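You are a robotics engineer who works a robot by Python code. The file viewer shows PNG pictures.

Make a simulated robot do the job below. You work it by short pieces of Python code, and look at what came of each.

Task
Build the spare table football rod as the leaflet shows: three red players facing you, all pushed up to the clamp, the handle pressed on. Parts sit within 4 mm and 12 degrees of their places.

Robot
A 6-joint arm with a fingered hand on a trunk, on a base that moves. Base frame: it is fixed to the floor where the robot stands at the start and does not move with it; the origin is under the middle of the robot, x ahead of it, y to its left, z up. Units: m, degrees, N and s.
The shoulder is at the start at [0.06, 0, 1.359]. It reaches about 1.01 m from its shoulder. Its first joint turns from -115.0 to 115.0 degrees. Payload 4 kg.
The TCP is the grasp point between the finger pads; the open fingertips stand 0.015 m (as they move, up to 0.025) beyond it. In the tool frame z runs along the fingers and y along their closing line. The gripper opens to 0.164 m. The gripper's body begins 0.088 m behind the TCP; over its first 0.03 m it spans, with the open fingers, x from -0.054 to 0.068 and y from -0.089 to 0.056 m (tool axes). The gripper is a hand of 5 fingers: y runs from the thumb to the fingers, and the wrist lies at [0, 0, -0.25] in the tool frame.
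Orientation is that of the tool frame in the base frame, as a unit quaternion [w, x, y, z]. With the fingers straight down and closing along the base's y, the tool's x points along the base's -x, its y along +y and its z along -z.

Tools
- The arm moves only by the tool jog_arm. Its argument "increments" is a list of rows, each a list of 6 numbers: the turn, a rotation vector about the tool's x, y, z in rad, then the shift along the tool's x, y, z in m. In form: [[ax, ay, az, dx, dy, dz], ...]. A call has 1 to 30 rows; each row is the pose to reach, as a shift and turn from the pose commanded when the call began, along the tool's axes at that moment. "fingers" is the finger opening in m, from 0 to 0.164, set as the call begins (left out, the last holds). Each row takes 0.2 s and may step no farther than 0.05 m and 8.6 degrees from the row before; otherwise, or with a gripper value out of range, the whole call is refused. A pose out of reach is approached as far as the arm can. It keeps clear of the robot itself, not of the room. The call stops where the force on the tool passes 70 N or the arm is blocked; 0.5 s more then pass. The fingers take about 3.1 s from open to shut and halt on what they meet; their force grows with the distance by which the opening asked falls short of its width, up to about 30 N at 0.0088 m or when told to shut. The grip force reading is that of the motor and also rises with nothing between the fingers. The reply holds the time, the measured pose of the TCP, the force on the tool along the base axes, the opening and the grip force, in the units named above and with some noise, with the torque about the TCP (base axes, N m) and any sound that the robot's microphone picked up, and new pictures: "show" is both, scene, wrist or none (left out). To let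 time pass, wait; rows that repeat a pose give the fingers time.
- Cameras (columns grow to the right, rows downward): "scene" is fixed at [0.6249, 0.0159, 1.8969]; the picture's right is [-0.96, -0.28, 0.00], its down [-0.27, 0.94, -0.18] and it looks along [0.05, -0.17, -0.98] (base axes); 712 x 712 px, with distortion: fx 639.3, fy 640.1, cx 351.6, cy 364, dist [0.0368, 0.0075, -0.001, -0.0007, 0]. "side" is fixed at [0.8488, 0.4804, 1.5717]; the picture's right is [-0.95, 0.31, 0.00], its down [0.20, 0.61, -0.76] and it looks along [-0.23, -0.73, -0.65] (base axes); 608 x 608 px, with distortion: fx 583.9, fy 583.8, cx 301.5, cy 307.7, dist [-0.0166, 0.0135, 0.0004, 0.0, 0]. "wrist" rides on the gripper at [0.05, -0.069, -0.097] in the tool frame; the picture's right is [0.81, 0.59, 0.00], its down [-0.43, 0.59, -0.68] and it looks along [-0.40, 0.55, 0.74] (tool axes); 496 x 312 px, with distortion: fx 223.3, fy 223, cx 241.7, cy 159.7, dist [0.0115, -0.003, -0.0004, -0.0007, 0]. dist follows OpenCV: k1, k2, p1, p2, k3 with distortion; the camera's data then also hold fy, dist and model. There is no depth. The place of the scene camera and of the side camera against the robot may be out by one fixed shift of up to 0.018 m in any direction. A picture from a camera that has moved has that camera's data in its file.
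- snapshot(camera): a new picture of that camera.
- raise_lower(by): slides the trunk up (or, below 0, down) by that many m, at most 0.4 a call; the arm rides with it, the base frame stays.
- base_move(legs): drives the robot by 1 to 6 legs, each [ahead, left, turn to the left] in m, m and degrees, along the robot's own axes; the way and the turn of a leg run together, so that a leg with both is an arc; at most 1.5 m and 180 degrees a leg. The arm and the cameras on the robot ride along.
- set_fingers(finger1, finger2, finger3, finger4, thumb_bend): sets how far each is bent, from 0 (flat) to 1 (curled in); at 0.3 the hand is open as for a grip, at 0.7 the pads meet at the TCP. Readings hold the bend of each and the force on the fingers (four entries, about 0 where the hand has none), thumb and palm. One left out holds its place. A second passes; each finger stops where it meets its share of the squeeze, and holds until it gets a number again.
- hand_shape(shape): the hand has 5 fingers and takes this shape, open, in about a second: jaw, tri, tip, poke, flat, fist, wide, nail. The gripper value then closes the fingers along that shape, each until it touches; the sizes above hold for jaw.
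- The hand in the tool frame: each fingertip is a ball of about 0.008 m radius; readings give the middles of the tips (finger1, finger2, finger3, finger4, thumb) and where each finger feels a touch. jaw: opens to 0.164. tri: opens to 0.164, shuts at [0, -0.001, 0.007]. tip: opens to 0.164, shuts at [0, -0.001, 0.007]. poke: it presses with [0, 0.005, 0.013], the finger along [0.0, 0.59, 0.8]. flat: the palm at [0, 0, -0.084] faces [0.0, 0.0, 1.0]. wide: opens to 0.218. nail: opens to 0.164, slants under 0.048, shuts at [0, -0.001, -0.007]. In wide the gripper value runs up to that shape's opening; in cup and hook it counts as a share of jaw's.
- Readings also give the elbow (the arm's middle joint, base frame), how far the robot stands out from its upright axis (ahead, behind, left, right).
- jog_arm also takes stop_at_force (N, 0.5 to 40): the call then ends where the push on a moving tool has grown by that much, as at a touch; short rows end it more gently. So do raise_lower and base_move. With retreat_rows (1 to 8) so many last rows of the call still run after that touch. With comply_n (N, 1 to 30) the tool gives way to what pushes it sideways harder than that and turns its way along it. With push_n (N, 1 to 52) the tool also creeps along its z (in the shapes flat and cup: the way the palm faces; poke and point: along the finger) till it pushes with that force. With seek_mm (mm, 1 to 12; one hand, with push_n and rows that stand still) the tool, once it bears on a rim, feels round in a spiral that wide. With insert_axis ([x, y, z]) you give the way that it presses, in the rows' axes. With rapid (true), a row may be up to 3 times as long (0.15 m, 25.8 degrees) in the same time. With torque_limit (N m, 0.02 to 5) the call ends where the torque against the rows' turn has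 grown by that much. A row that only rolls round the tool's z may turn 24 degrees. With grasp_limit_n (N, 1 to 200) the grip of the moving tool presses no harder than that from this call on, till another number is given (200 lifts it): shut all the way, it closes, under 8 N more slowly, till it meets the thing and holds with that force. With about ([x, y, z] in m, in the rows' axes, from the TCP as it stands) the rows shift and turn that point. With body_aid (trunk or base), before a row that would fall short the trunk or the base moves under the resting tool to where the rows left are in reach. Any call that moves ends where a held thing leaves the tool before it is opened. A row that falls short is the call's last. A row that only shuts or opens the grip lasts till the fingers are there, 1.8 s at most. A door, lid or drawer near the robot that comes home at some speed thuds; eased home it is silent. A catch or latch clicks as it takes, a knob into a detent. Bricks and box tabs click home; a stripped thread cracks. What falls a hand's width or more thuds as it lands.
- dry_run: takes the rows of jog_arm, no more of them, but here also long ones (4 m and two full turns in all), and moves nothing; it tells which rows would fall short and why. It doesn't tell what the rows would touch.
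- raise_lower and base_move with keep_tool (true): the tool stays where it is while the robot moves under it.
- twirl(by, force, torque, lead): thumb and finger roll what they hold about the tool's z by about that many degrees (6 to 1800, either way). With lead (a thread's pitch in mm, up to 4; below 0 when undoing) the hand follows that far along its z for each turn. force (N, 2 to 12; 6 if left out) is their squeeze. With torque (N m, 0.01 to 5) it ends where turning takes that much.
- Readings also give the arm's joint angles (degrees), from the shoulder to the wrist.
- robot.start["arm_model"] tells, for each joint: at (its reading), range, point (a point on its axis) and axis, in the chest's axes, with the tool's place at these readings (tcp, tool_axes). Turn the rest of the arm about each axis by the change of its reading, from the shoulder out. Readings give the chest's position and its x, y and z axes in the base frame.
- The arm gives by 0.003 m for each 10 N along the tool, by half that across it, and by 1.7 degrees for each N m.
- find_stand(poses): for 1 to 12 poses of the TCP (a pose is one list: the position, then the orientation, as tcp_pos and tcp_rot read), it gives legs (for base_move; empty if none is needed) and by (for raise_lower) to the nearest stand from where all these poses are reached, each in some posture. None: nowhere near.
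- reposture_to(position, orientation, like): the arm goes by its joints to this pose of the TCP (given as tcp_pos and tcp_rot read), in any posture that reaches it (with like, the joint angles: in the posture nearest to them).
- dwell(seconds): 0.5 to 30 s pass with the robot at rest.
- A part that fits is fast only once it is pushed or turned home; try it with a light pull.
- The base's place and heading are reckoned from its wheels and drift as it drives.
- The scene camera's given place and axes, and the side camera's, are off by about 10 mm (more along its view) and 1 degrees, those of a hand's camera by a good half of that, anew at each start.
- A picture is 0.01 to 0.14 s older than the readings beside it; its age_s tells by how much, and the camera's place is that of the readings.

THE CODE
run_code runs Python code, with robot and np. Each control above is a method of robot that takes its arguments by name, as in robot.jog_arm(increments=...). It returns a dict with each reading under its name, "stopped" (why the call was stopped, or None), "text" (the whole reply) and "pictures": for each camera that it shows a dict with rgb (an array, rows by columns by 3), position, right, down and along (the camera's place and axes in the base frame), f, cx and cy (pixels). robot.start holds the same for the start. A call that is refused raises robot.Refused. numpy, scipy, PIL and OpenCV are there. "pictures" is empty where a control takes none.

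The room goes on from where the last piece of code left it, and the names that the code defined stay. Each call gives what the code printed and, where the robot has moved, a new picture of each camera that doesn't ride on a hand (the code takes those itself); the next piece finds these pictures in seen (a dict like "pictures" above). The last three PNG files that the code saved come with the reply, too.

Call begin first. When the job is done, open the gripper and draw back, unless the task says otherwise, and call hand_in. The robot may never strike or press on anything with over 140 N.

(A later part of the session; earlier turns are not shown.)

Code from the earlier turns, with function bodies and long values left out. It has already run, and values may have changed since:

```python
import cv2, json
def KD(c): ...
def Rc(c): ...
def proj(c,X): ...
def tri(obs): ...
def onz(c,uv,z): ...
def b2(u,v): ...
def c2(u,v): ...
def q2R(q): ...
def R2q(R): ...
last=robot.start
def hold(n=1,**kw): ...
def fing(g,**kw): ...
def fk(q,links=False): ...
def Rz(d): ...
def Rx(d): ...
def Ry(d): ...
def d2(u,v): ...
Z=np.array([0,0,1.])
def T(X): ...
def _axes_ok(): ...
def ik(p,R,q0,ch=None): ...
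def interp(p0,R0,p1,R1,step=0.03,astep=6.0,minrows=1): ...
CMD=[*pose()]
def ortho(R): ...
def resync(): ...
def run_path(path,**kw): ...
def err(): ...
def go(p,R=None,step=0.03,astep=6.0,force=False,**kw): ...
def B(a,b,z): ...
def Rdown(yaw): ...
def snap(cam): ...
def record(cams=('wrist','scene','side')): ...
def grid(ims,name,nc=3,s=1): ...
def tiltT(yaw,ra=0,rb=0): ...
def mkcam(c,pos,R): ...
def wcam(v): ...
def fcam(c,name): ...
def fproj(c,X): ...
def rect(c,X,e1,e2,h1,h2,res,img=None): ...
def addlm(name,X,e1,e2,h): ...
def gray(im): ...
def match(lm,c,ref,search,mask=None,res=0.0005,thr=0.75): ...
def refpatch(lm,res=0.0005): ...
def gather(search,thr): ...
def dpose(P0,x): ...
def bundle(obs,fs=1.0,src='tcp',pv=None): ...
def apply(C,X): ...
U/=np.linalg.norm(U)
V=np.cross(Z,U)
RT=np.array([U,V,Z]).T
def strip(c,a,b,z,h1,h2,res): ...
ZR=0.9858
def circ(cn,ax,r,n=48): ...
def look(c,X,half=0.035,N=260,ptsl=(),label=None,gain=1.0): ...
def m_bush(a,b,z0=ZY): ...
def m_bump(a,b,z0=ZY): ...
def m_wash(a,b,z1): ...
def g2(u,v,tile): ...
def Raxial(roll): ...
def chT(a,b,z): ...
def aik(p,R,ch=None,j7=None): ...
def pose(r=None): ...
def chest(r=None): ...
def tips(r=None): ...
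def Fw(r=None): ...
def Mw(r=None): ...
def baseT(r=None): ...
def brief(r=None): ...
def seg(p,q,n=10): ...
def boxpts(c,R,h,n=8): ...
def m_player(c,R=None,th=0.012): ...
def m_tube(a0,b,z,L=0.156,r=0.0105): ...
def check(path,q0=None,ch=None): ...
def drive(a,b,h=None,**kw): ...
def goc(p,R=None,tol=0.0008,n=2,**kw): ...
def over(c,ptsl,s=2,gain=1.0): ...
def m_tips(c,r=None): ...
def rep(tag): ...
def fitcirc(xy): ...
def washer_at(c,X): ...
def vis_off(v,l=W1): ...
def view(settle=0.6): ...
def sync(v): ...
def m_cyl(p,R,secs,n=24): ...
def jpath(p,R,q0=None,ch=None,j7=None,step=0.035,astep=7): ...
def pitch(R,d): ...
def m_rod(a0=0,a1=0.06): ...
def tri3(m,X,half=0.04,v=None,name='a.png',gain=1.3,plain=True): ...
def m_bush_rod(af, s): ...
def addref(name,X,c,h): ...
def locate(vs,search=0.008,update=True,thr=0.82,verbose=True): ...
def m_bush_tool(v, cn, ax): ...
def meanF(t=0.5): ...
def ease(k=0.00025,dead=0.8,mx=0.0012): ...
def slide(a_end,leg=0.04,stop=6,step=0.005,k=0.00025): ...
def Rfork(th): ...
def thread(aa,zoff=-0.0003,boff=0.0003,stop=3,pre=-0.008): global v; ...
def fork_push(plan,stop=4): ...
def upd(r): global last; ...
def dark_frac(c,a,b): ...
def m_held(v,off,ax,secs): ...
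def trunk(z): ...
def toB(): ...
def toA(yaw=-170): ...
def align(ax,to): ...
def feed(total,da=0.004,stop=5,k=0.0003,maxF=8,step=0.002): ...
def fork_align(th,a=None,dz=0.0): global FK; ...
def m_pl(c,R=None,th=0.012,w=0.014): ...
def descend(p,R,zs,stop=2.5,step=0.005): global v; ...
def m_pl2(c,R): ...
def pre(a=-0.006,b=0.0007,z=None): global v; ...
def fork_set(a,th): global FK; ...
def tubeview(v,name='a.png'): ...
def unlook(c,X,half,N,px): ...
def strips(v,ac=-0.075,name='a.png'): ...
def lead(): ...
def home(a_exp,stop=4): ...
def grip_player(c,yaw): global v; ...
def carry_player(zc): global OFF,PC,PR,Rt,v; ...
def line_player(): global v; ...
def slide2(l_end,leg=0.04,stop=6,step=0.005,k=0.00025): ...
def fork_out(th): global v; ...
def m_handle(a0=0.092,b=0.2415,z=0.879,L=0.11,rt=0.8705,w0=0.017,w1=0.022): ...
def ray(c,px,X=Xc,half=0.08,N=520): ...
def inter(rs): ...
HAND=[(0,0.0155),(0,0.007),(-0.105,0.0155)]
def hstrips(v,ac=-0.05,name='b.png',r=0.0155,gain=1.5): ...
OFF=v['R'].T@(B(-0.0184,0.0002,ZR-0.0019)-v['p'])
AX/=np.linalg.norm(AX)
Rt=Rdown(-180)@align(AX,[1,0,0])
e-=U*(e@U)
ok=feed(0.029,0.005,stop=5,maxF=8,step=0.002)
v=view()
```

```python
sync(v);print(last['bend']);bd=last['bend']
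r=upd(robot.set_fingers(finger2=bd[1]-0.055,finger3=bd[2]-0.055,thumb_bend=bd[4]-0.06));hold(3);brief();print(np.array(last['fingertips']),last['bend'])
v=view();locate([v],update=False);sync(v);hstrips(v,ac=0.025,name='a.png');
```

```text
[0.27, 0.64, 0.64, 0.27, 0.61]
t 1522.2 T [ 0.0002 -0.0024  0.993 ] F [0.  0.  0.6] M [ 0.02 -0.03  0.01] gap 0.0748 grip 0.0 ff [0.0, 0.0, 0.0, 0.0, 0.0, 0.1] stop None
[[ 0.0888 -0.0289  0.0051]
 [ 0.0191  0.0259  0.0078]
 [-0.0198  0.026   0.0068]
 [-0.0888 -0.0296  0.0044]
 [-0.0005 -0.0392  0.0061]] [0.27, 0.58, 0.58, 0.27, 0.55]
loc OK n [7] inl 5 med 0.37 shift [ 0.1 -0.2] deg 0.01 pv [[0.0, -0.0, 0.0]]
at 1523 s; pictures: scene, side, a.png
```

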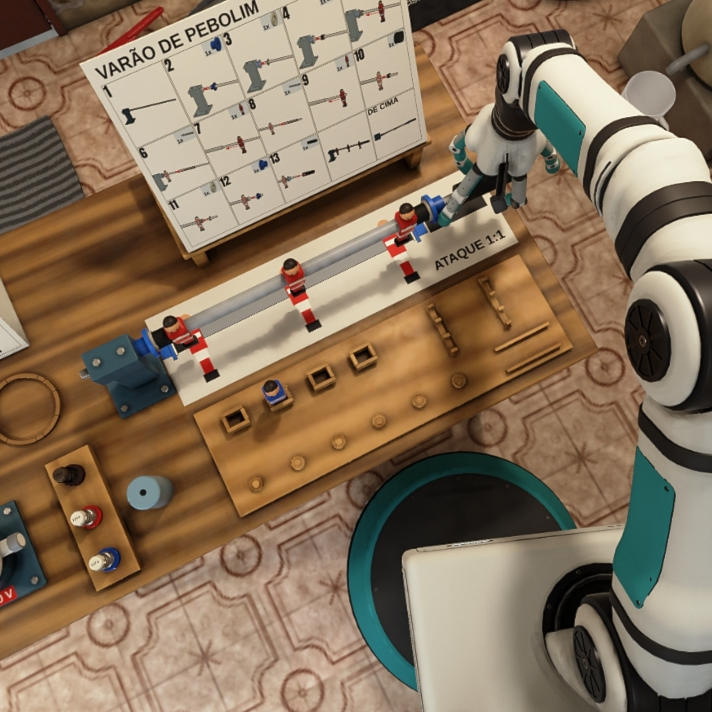

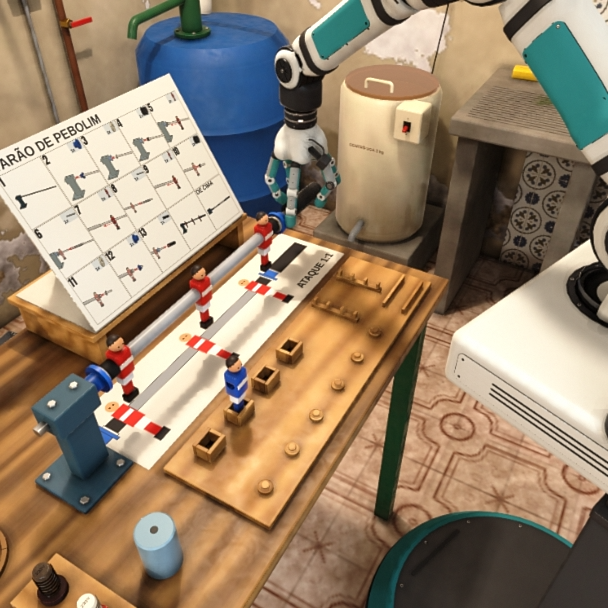

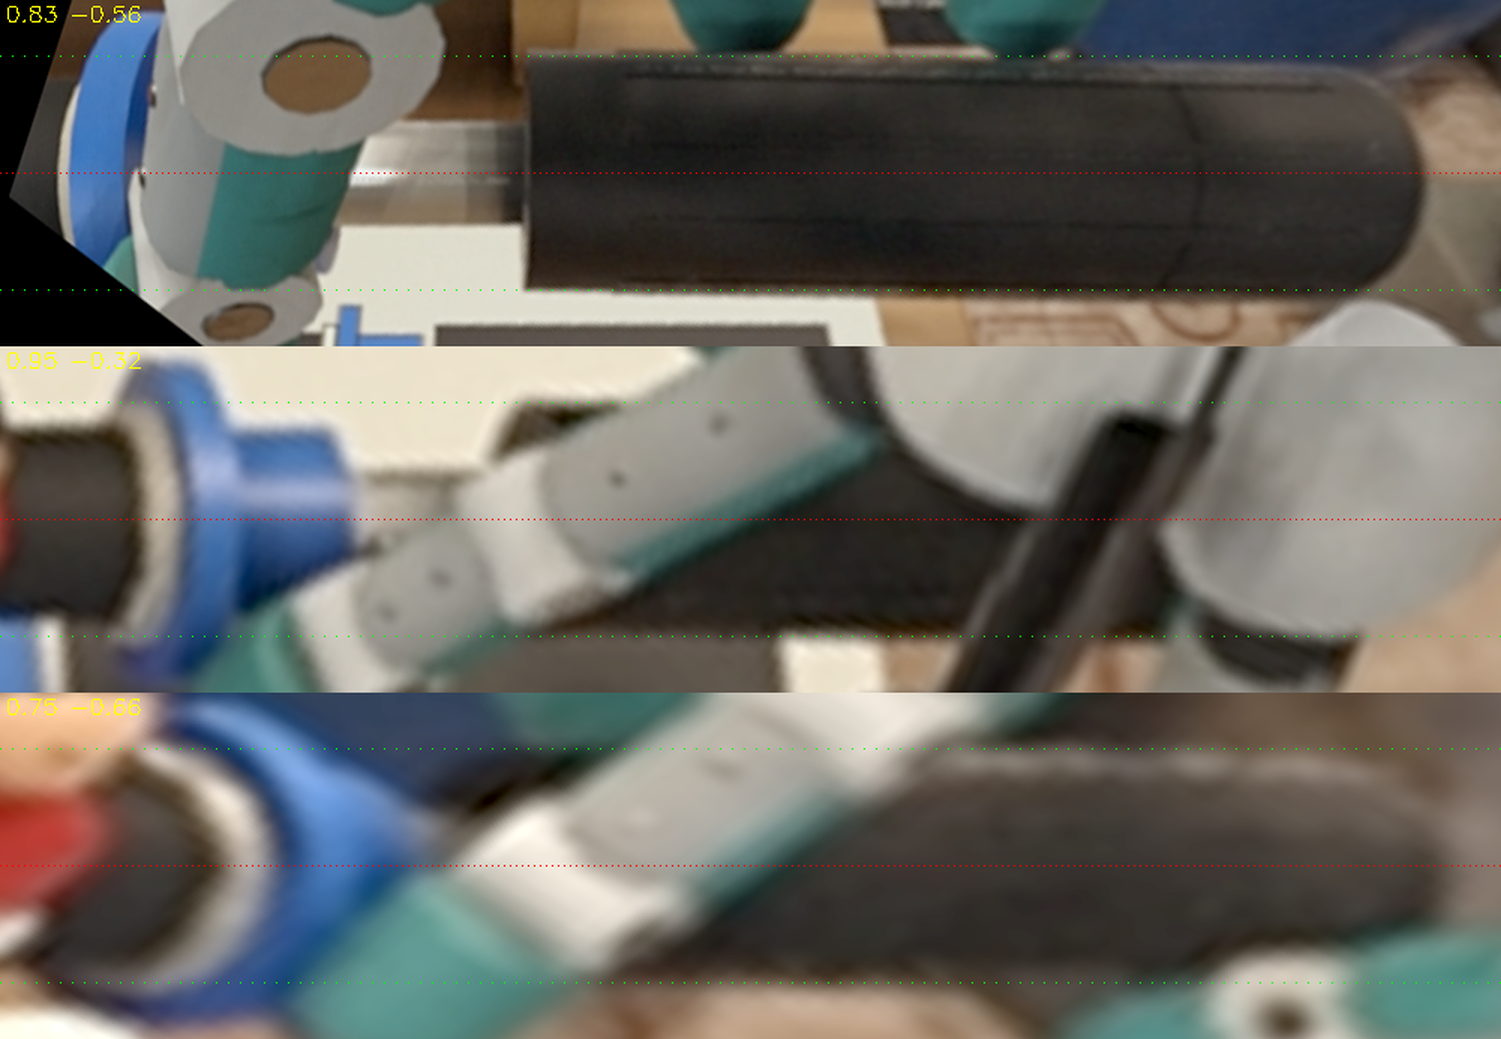

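```python
r=go(CMD[0]+0.09*Z-0.01*U,step=0.006,stop_at_force=3);brief();assert not r['stopped']
go(B(0.10,0.12,1.12),Rdown(-180))
upd(robot.hand_shape(shape='jaw'));resync();fing(0.06);hold(2)
v=toB()
Rt=Raxial(0)
for a,z in [(-0.095,1.03),(-0.09,ZR),(0.0,ZR),(0.06,ZR)]:
    pth=interp(CMD[0],CMD[1],B(a,0.001,z),Rt,0.02,6);print(a,z,check(pth))
```

```text
t 1527.0 T [-0.0132 -0.0034  1.082 ] F [-0.3 -0.3  0.1] M [-0.02  0.   -0.02] gap 0.0748 grip 0.0 ff [0.0, 0.1, 0.1, 0.0, 0.1, 0.1] stop None
loc OK n [34] inl 30 med 0.11 shift [ 0.8 -0.7] deg -0.03 pv [[0.0, -0.0, 0.5]]
base [  -0.487    0.635 -111.71 ] stopped None stands [0.446, 0.323, 0.355, 0.317]
loc OK n [18] inl 18 med 0.09 shift [-5.4  2.2] deg -0.02 pv [[-0.0, 0.0, -0.0]]
loc OK n [48] inl 47 med 0.1 shift [-0.2  0.2] deg -0.02 pv [[-0.0, 0.0, 0.1]]
[  -0.4924    0.6378 -111.7518]
t 1546.4 T [-0.0936  0.0001  1.0809] F [ 0.2 -0.2 -0.1] M [ 0.   -0.03 -0.02] gap 0.0588 grip 0.0 ff [0.1, 0.0, 0.0, 0.0, 0.1, 0.1] stop None
-0.095 1.03 (array([-37.4453,  54.3616,   0.    ,  85.3174, 102.2653,  79.9226,   3.0795]), 0, 1.0773925927856567, np.float64(4.396300272131986))
-0.09 0.9858 (array([-37.9071,  59.8917,   0.    ,  82.5215, 103.1022,  80.2397,   0.3069]), 0, 0.7602757614234008, np.float64(3.6476918769815327))
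0.0 0.9858 (array([-45.7448,  63.7806,   0.    ,  74.1694, 108.4671,  74.198 ,   3.3011]), 0, 6.802016136721178, np.float64(3.2717667827260186))
0.06 0.9858 (array([-50.5013,  67.6508,   0.    ,  66.0627, 110.9455,  69.6491,   6.317 ]), 0, 11.306552202556091, np.float64(3.3458721101772113))
at 1546 s; pictures: scene, side
```

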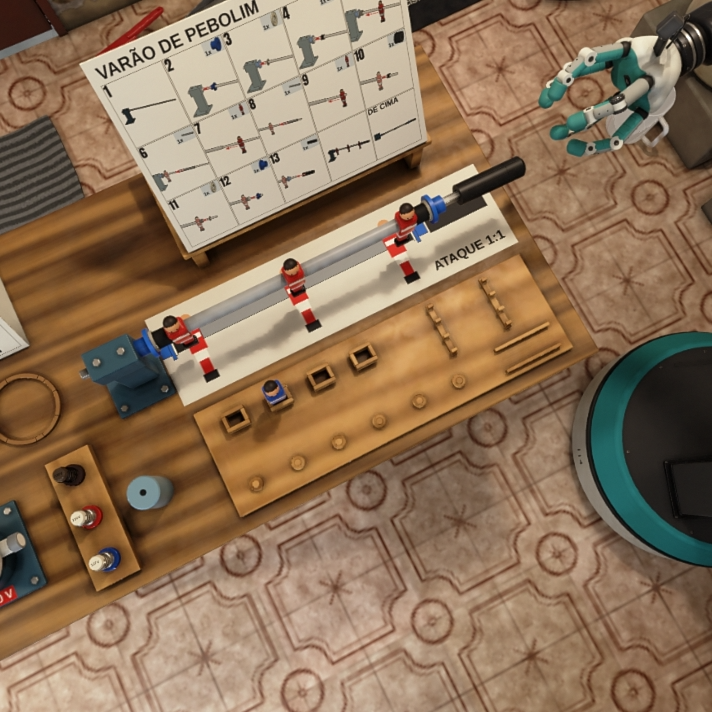

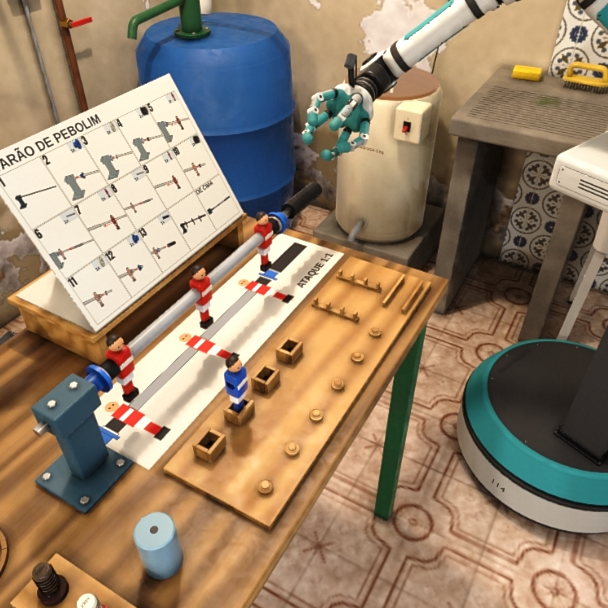

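```python
go(B(-0.092,0.001,ZR),pitch(Rt,5),step=0.012);v=view();locate([v],update=False);sync(v);print(T(v['p']))
r=go(B(-0.03,0.001,ZR),Rt,step=0.005,stop_at_force=3);assert not r['stopped']
r=go(B(0.015,0.001,ZR),Rt,step=0.005,stop_at_force=3);assert not r['stopped']
v=view();locate([v],update=False);sync(v);print(T(v['p']),RT.T@v['R'][:,2])
r=go(B(0.058,0.001,ZR),Rt,step=0.0015,stop_at_force=5);brief();print(meanF(),last['finger forces'],last.get('sound'))
v=view();locate([v],update=False);print(T(v['p']))
def mhr(af): return [circ(B(af,0.0005,ZR),U,0.015,24),circ(B(0.082,0.0005,ZR),U,0.012,24),circ(B(af-0.109,0.0005,ZR),U,0.012,24)]
cs=tri3(mhr(0.079),B(0.03,0,ZR),half=0.09,v=v)
```

```text
loc OK n [18] inl 18 med 0.12 shift [0.4 0.1] deg -0.09 pv [[0.1, 0.0, 1.2]]
[-0.0932  0.003   0.9856]
loc OK n [13] inl 12 med 0.08 shift [ 1.2 -0.2] deg -0.06 pv [[0.1, -0.0, 1.1]]
[0.0145 0.0011 0.9843] [1.     0.0059 0.0019]
t 1561.9 T [ 0.057  -0.0003  0.9857] F [ 0.1 -0.3  0.2] M [-0.01  0.03 -0.04] gap 0.0588 grip 0.0 ff [0.1, 0.0, 0.0, 0.0, 0.0, 0.7] stop None
[-0.3037  0.3546  0.14  ] [0.0, 0.1, 0.1, 0.0, 0.1, 0.7] None
loc OK n [18] inl 16 med 0.16 shift [0.3 0.9] deg -0.11 pv [[0.0, 0.1, 1.1]]
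[0.0582 0.0009 0.9865]
at 1563 s; pictures: scene, side, a.png
```

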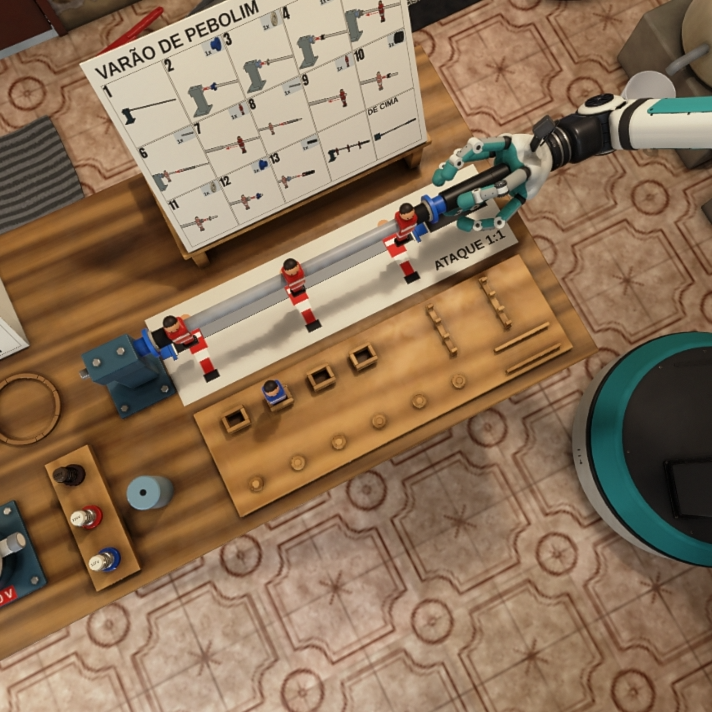

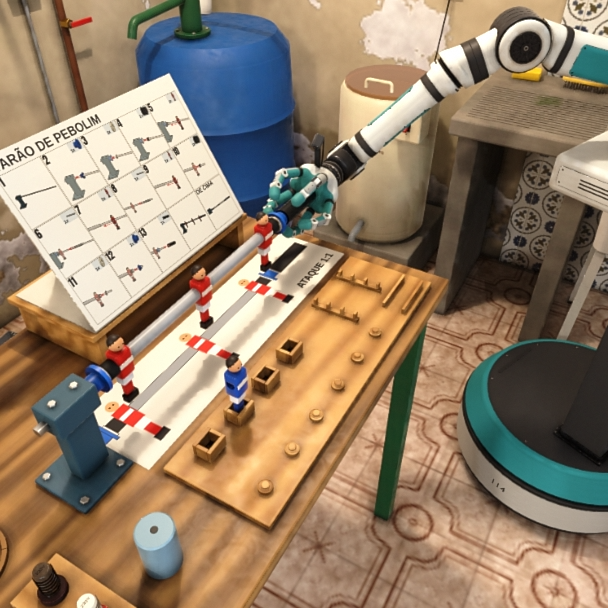

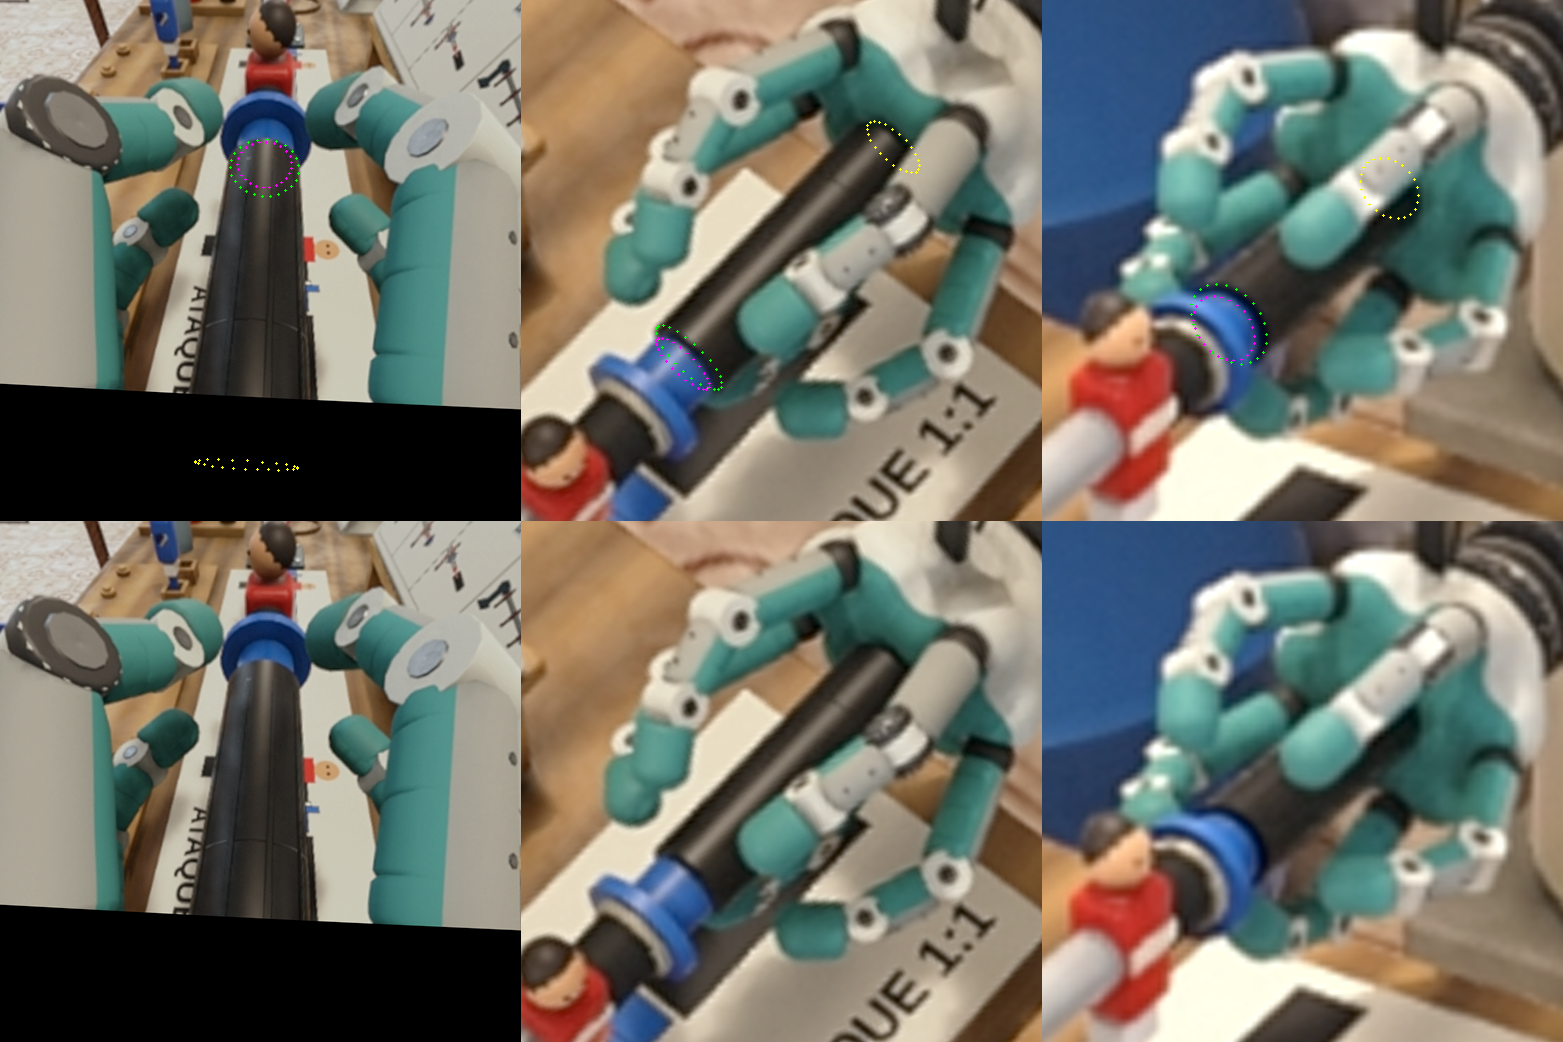

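```python
sync(v)
for i in range(8):
    r=go(CMD[0]+0.001*U,step=0.0005,stop_at_force=12);txt=r['text'];f=meanF(0.6)
    print('cmd',round(T(CMD[0])[0],4),'read',T(pose()[0]),'F',f.round(1),'palm',last['finger forces'][5],[l for l in txt.split('\n') if 'sound' in l.lower() or 'click' in l.lower() or 'heard' in l.lower()])
    if -f[0]>14 or r['stopped']: break
print(txt)
```

```text
cmd 0.0592 read [ 0.0574 -0.0002  0.9859] F [-2.9 -0.3 -0.2] palm 2.6 []
cmd 0.0602 read [ 0.0574 -0.0001  0.9859] F [-2.6 -0.3 -0. ] palm 2.7 []
SOUND heard snap
cmd 0.0612 read [ 0.0567 -0.0001  0.9859] F [-9.3  0.9  2.1] palm 9.5 ['heard: snap']
cmd 0.0622 read [ 0.0568 -0.0005  0.9858] F [-10.6   2.1   1.5] palm 11.1 []
cmd 0.0632 read [ 0.0583 -0.001   0.985 ] F [-13.    3.3   2.2] palm 13.5 []
cmd 0.0642 read [ 0.0584 -0.0008  0.9849] F [-15.2   3.1   2.4] palm 14.7 []
time_s: 1570.0
tcp_pos: [0.564, -0.4645, 0.9848]
tcp_rot: [-0.513, 0.703, -0.094, 0.484]
ft_force: [-14.2, -7.4, 2.4]
moment: [-0.14, 0.15, -0.29]
finger_gap: 0.0588
grip_force: 0.1
shape: jaw
bend: [0.56, 0.55, 0.55, 0.55, 0.56]
finger forces: [0.1, 0.0, 0.0, 0.0, 0.1, 14.7]
fingertips: [[0.0359, -0.0113, 0.0075], [0.021, 0.031, 0.007], [-0.0227, 0.0309, 0.0051], [-0.0358, -0.0129, 0.0076], [0.0003, -0.0379, 0.0065]]
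joint angles: [-50.5, 67.4, 0.0, 66.3, 111.1, 68.9, 6.6]
elbow: [0.068, -0.5049, 1.24]
joints allow a turn about the tool's z of: [160.0, -180.0]
trunk travel left (down, up): [-0.669, 0.321]
robot x, y, heading: [-0.2675, -0.3227, -72.2]
stands out: [0.546, 0.322, 0.774, 0.317]
chest position: [-0.2612, -0.3228, 1.1409]
chest axes: [[0.3082, -0.9513, -0.0014], [0.9513, 0.3082, -0.001], [0.0014, -0.0011, 1.0]]
at 1571 s; pictures: scene, side
```

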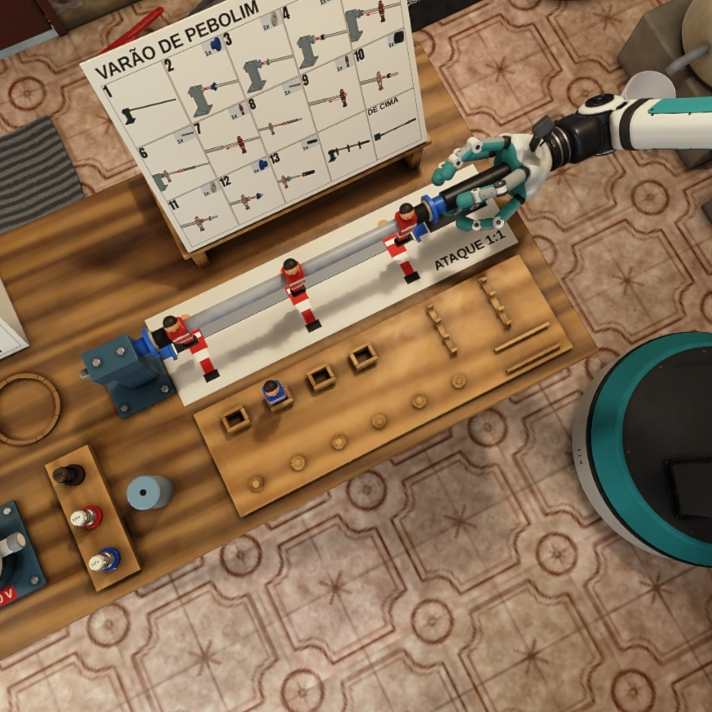

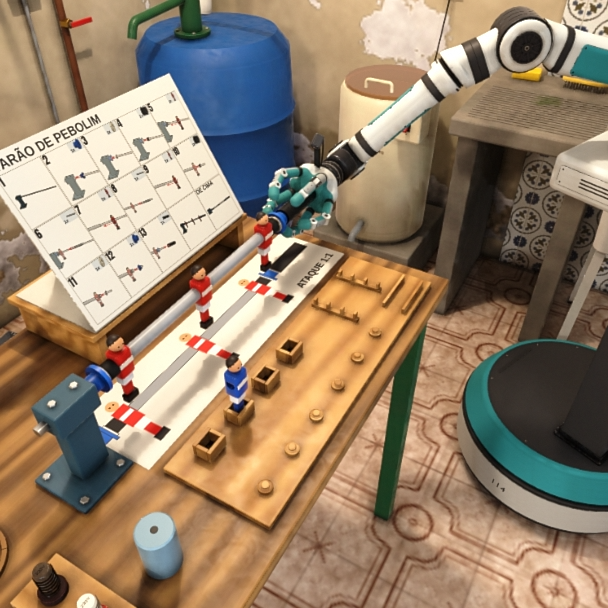

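```python
r=go(CMD[0]-0.012*U,step=0.002);brief()
if r['stopped']: print(r['stopped'])
v=view();locate([v],update=False);sync(v)
go(B(0.048,0.0013,ZR),Rt,step=0.003);v=view();locate([v],update=False);sync(v);print(T(v['p']))
fing(0.04);hold(2);hold(8,fingers=0.0,grasp_limit_n=5);hold(3);brief();f0=meanF();p0=T(pose()[0]);print('start',p0,f0)
for i in range(5):
    r=go(CMD[0]-0.0007*U,step=0.0007);txt=r['text'];f=meanF(0.6)
    print('cmd',round(T(CMD[0])[0],4),'read',T(pose()[0]),'F',f.round(1),[l for l in txt.split('\n') if 'heard' in l.lower()])
    if f[0]>3.0: break
v=view();cs=tri3(mhr(0.079),B(0.06,0,ZR),half=0.06,v=v)
```

```text
t 1572.3 T [0.0525 0.0007 0.9853] F [ 0.7 -0.4  0. ] M [0.   0.   0.04] gap 0.0588 grip 0.0 ff [0.0, 0.0, 0.0, 0.0, 0.0, 0.0] stop None
loc OK n [16] inl 15 med 0.07 shift [0.6 0. ] deg -0.04 pv [[0.1, 0.0, 0.8]]
loc OK n [18] inl 17 med 0.11 shift [ 0.7 -0.6] deg -0.05 pv [[0.1, -0.1, 0.2]]
[0.0473 0.0014 0.9861]
t 1579.9 T [0.0466 0.0017 0.9861] F [1.3 1.1 1.6] M [ 0.01 -0.06  0.04] gap 0.0243 grip 4.4 ff [5.1, 4.0, 5.2, 4.3, 5.9, 0.0] stop None
start [0.0466 0.0017 0.9861] [0.3073 0.5763 0.85  ]
cmd 0.0466 read [0.0466 0.0013 0.9858] F [0.8 2.5 1.2] []
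cmd 0.0459 read [0.0464 0.0013 0.9858] F [2.4 1.8 1.8] []
cmd 0.0452 read [0.0464 0.0013 0.9858] F [2.3 2.1 1.4] []
cmd 0.0445 read [0.0462 0.0015 0.9859] F [5.  0.3 1.4] []
at 1586 s; pictures: scene, side, a.png
```

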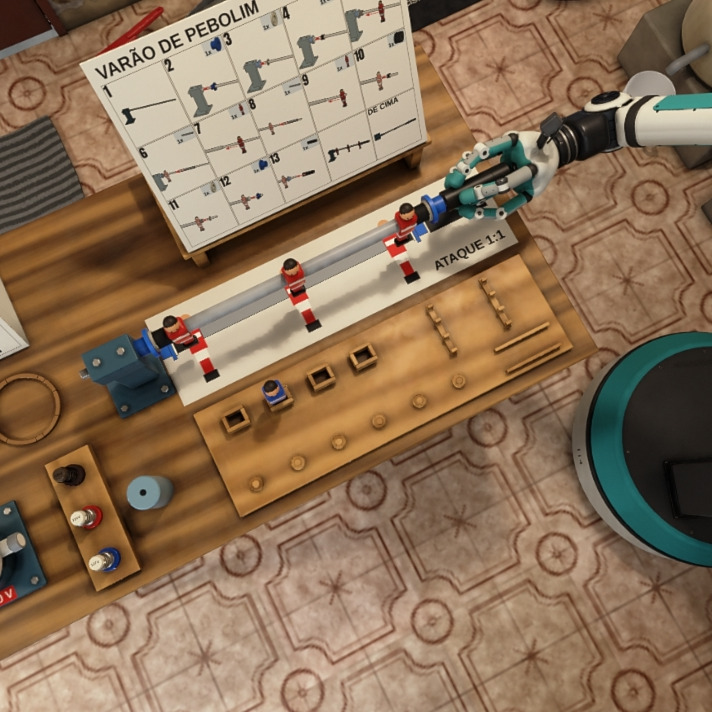

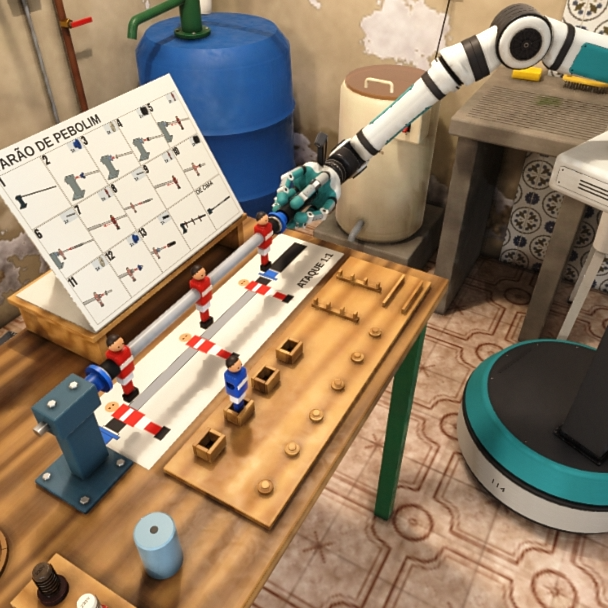

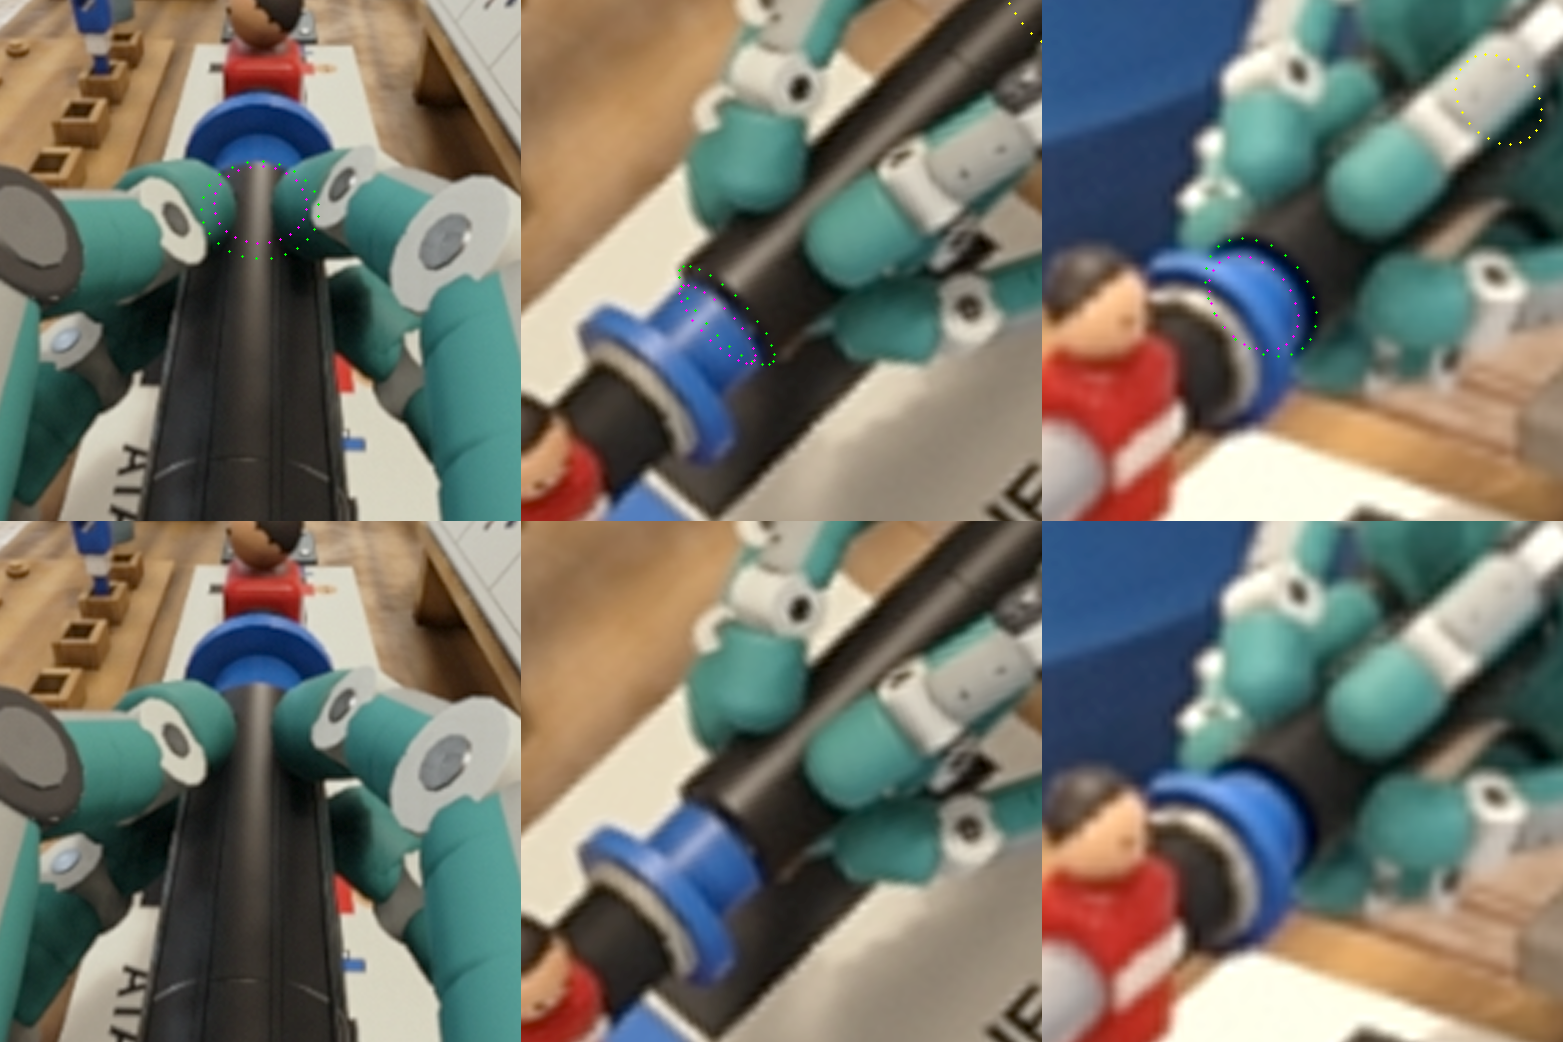

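```python
go(CMD[0]+0.0025*U,step=0.001);brief()
fing(0.06);hold(2);brief()
r=go(B(-0.07,0.001,ZR),pitch(Rt,2),step=0.008,stop_at_force=4);brief()
if r['stopped']: print(r['stopped']); r=go(B(-0.07,0.001,ZR),pitch(Rt,2),step=0.008,stop_at_force=4);brief()
assert T(pose()[0])[0]<-0.06
go(B(-0.085,0.001,1.03),pitch(Rt,6),step=0.012)
v=toA()
fing(0.15)
ims=[];VW=[]
for a in [0.09,0.33,0.53]:
    go(B(a,0.035,1.10),Rdown(-145));v=view();locate([v],update=False);sync(v);VW.append(v)
    c=wcam(v);im,e2=strip(c,a,0.0003,ZR,380,170,0.0002);im=im.copy()
    for t in [0.576,0.552,0.549,0.529,0.501,0.344,0.316,0.159,0.131,0.111,0.107,0.083,0.079]:
        x=int(round(380-(t-a)/0.0002))
        if 0<=x<im.shape[1]: im[:25,x]=(255,255,0);im[-25:,x]=(255,255,0);im[165:175,x]=(0,255,0)
    ims.append((255*(im/255.)**(1/1.3)).astype(np.uint8))
grid(ims,'a.png',1,1.4)
```

```text
t 1586.5 T [0.0466 0.0013 0.9859] F [0.3 2.4 1.6] M [-0.   -0.04 -0.03] gap 0.0241 grip 5.5 ff [5.2, 3.1, 4.8, 4.9, 6.4, 0.0] stop None
t 1588.6 T [0.0461 0.0012 0.9861] F [-0.6  0.7  0.6] M [0.01 0.02 0.01] gap 0.0601 grip 0.1 ff [0.1, 0.1, 0.0, 0.0, 0.1, 0.1] stop None
t 1593.8 T [-0.0707 -0.0019  0.985 ] F [ 1.4 -0.1  0.2] M [-0.    0.04  0.01] gap 0.0601 grip 0.2 ff [0.1, 0.0, 0.0, 0.1, 0.0, 0.1] stop None
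base [   0.202    0.67  -108.652] stopped None stands [0.458, 0.331, 0.353, 0.308]
loc OK n [14] inl 14 med 0.06 shift [ 7.2 -1.3] deg 0.15 pv [[0.0, -0.0, -0.2]]
loc OK n [28] inl 28 med 0.09 shift [-0.  0.] deg 0.01 pv [[-0.0, 0.0, -0.1]]
[   0.208     0.6679 -108.4902]
loc OK n [35] inl 34 med 0.14 shift [-0.2  0.9] deg 0.01 pv [[-0.0, 0.1, 0.4]]
loc OK n [34] inl 33 med 0.11 shift [-0.2  0.5] deg -0.0 pv [[-0.0, 0.1, 0.9]]
loc OK n [18] inl 18 med 0.13 shift [-0.  -0.2] deg 0.05 pv [[-0.0, -0.0, 0.7]]
at 1618 s; pictures: scene, side, a.png
```

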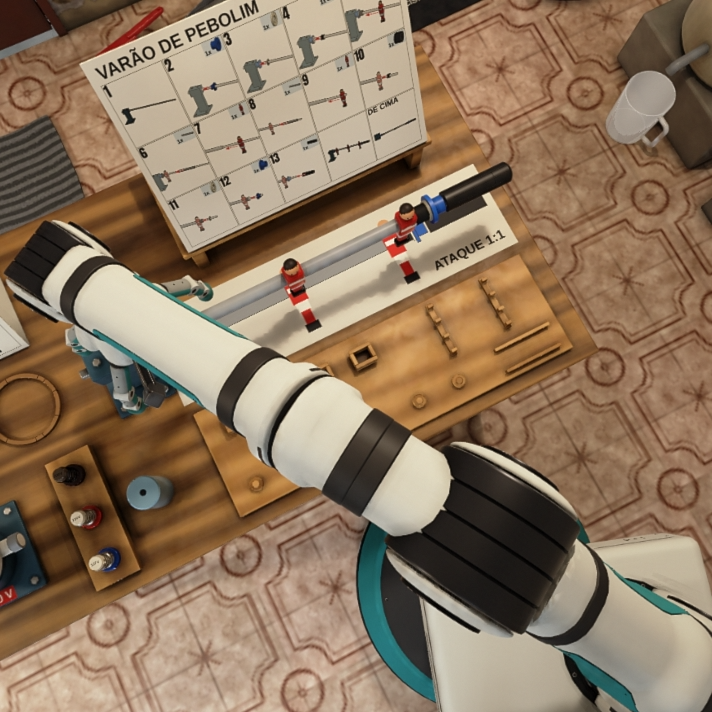

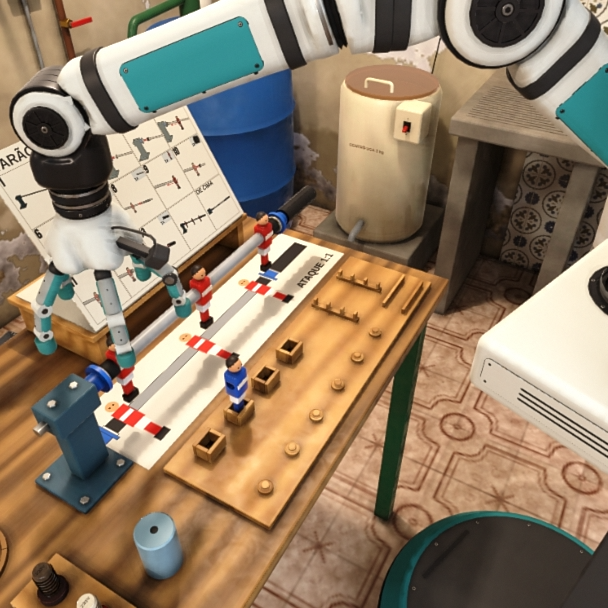

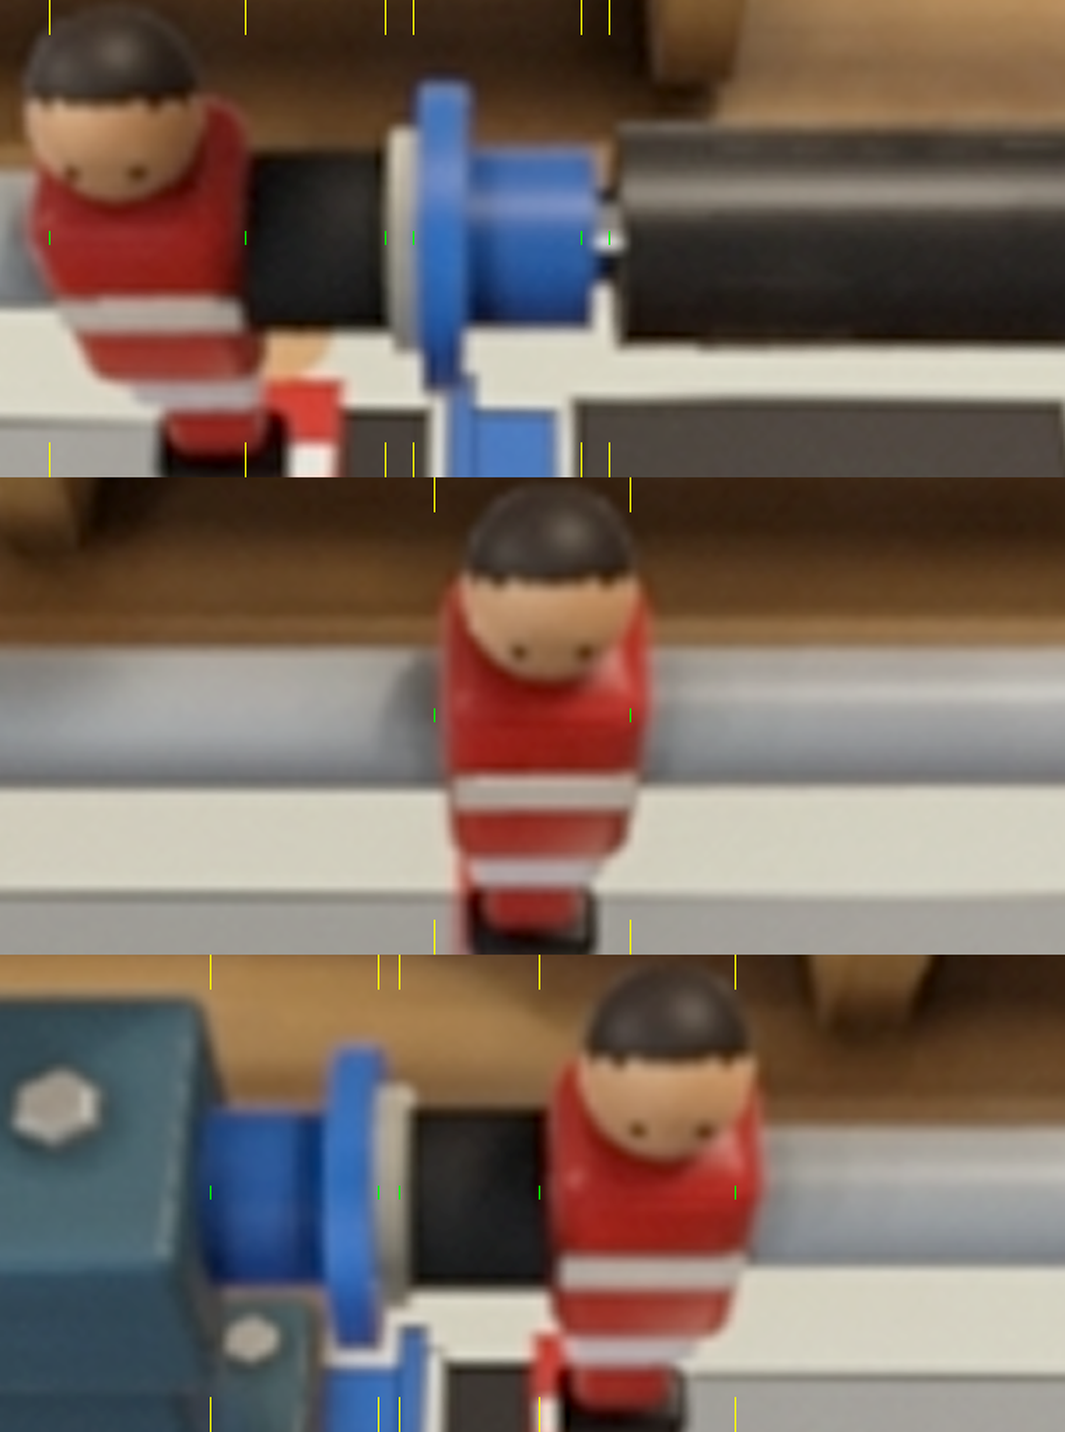

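```python
go(B(0.165,0.035,1.10),Rdown(-145));v=view();locate([v],update=False);sync(v)
im,e2=strip(wcam(v),0.15,0.0003,ZR,380,170,0.0002);im=(255*(im/255.)**(1/1.3)).astype(np.uint8)
grid([im],'a.png',1,1.4)
go(B(0.24,0.10,1.16),tiltT(-145,0,0));v=view();sync(v)
from PIL import Image
Image.fromarray(v['wrist']['rgb']).resize((1488,936),Image.LANCZOS).save('b.png')
go(B(0.12,0.22,1.16),Rdown(-170));fing(0.16)
drive(0.0,0.80,None)
cs=[fcam(snap('scene'),'scene'),fcam(snap('side'),'side')]
grid([strip(c,0.28,0.0003,ZR-0.01,760,200,0.00048)[0] for c in cs],'c.png',1);brief()
```

```text
loc OK n [42] inl 39 med 0.16 shift [0.6 0.5] deg -0.01 pv [[0.1, 0.1, -0.4]]
base [   0.007    0.791 -108.69 ] stopped None stands [0.548, 0.34, 0.308, 0.308]
t 1628.0 T [-0.0848  0.3486  1.1607] F [ 0.1 -0.1  0. ] M [0.   0.   0.04] gap 0.1605 grip 0.0 ff [0.0, 0.1, 0.0, 0.0, 0.0, 0.0] stop None
at 1628 s; pictures: scene, side, a.png, b.png, c.png
```

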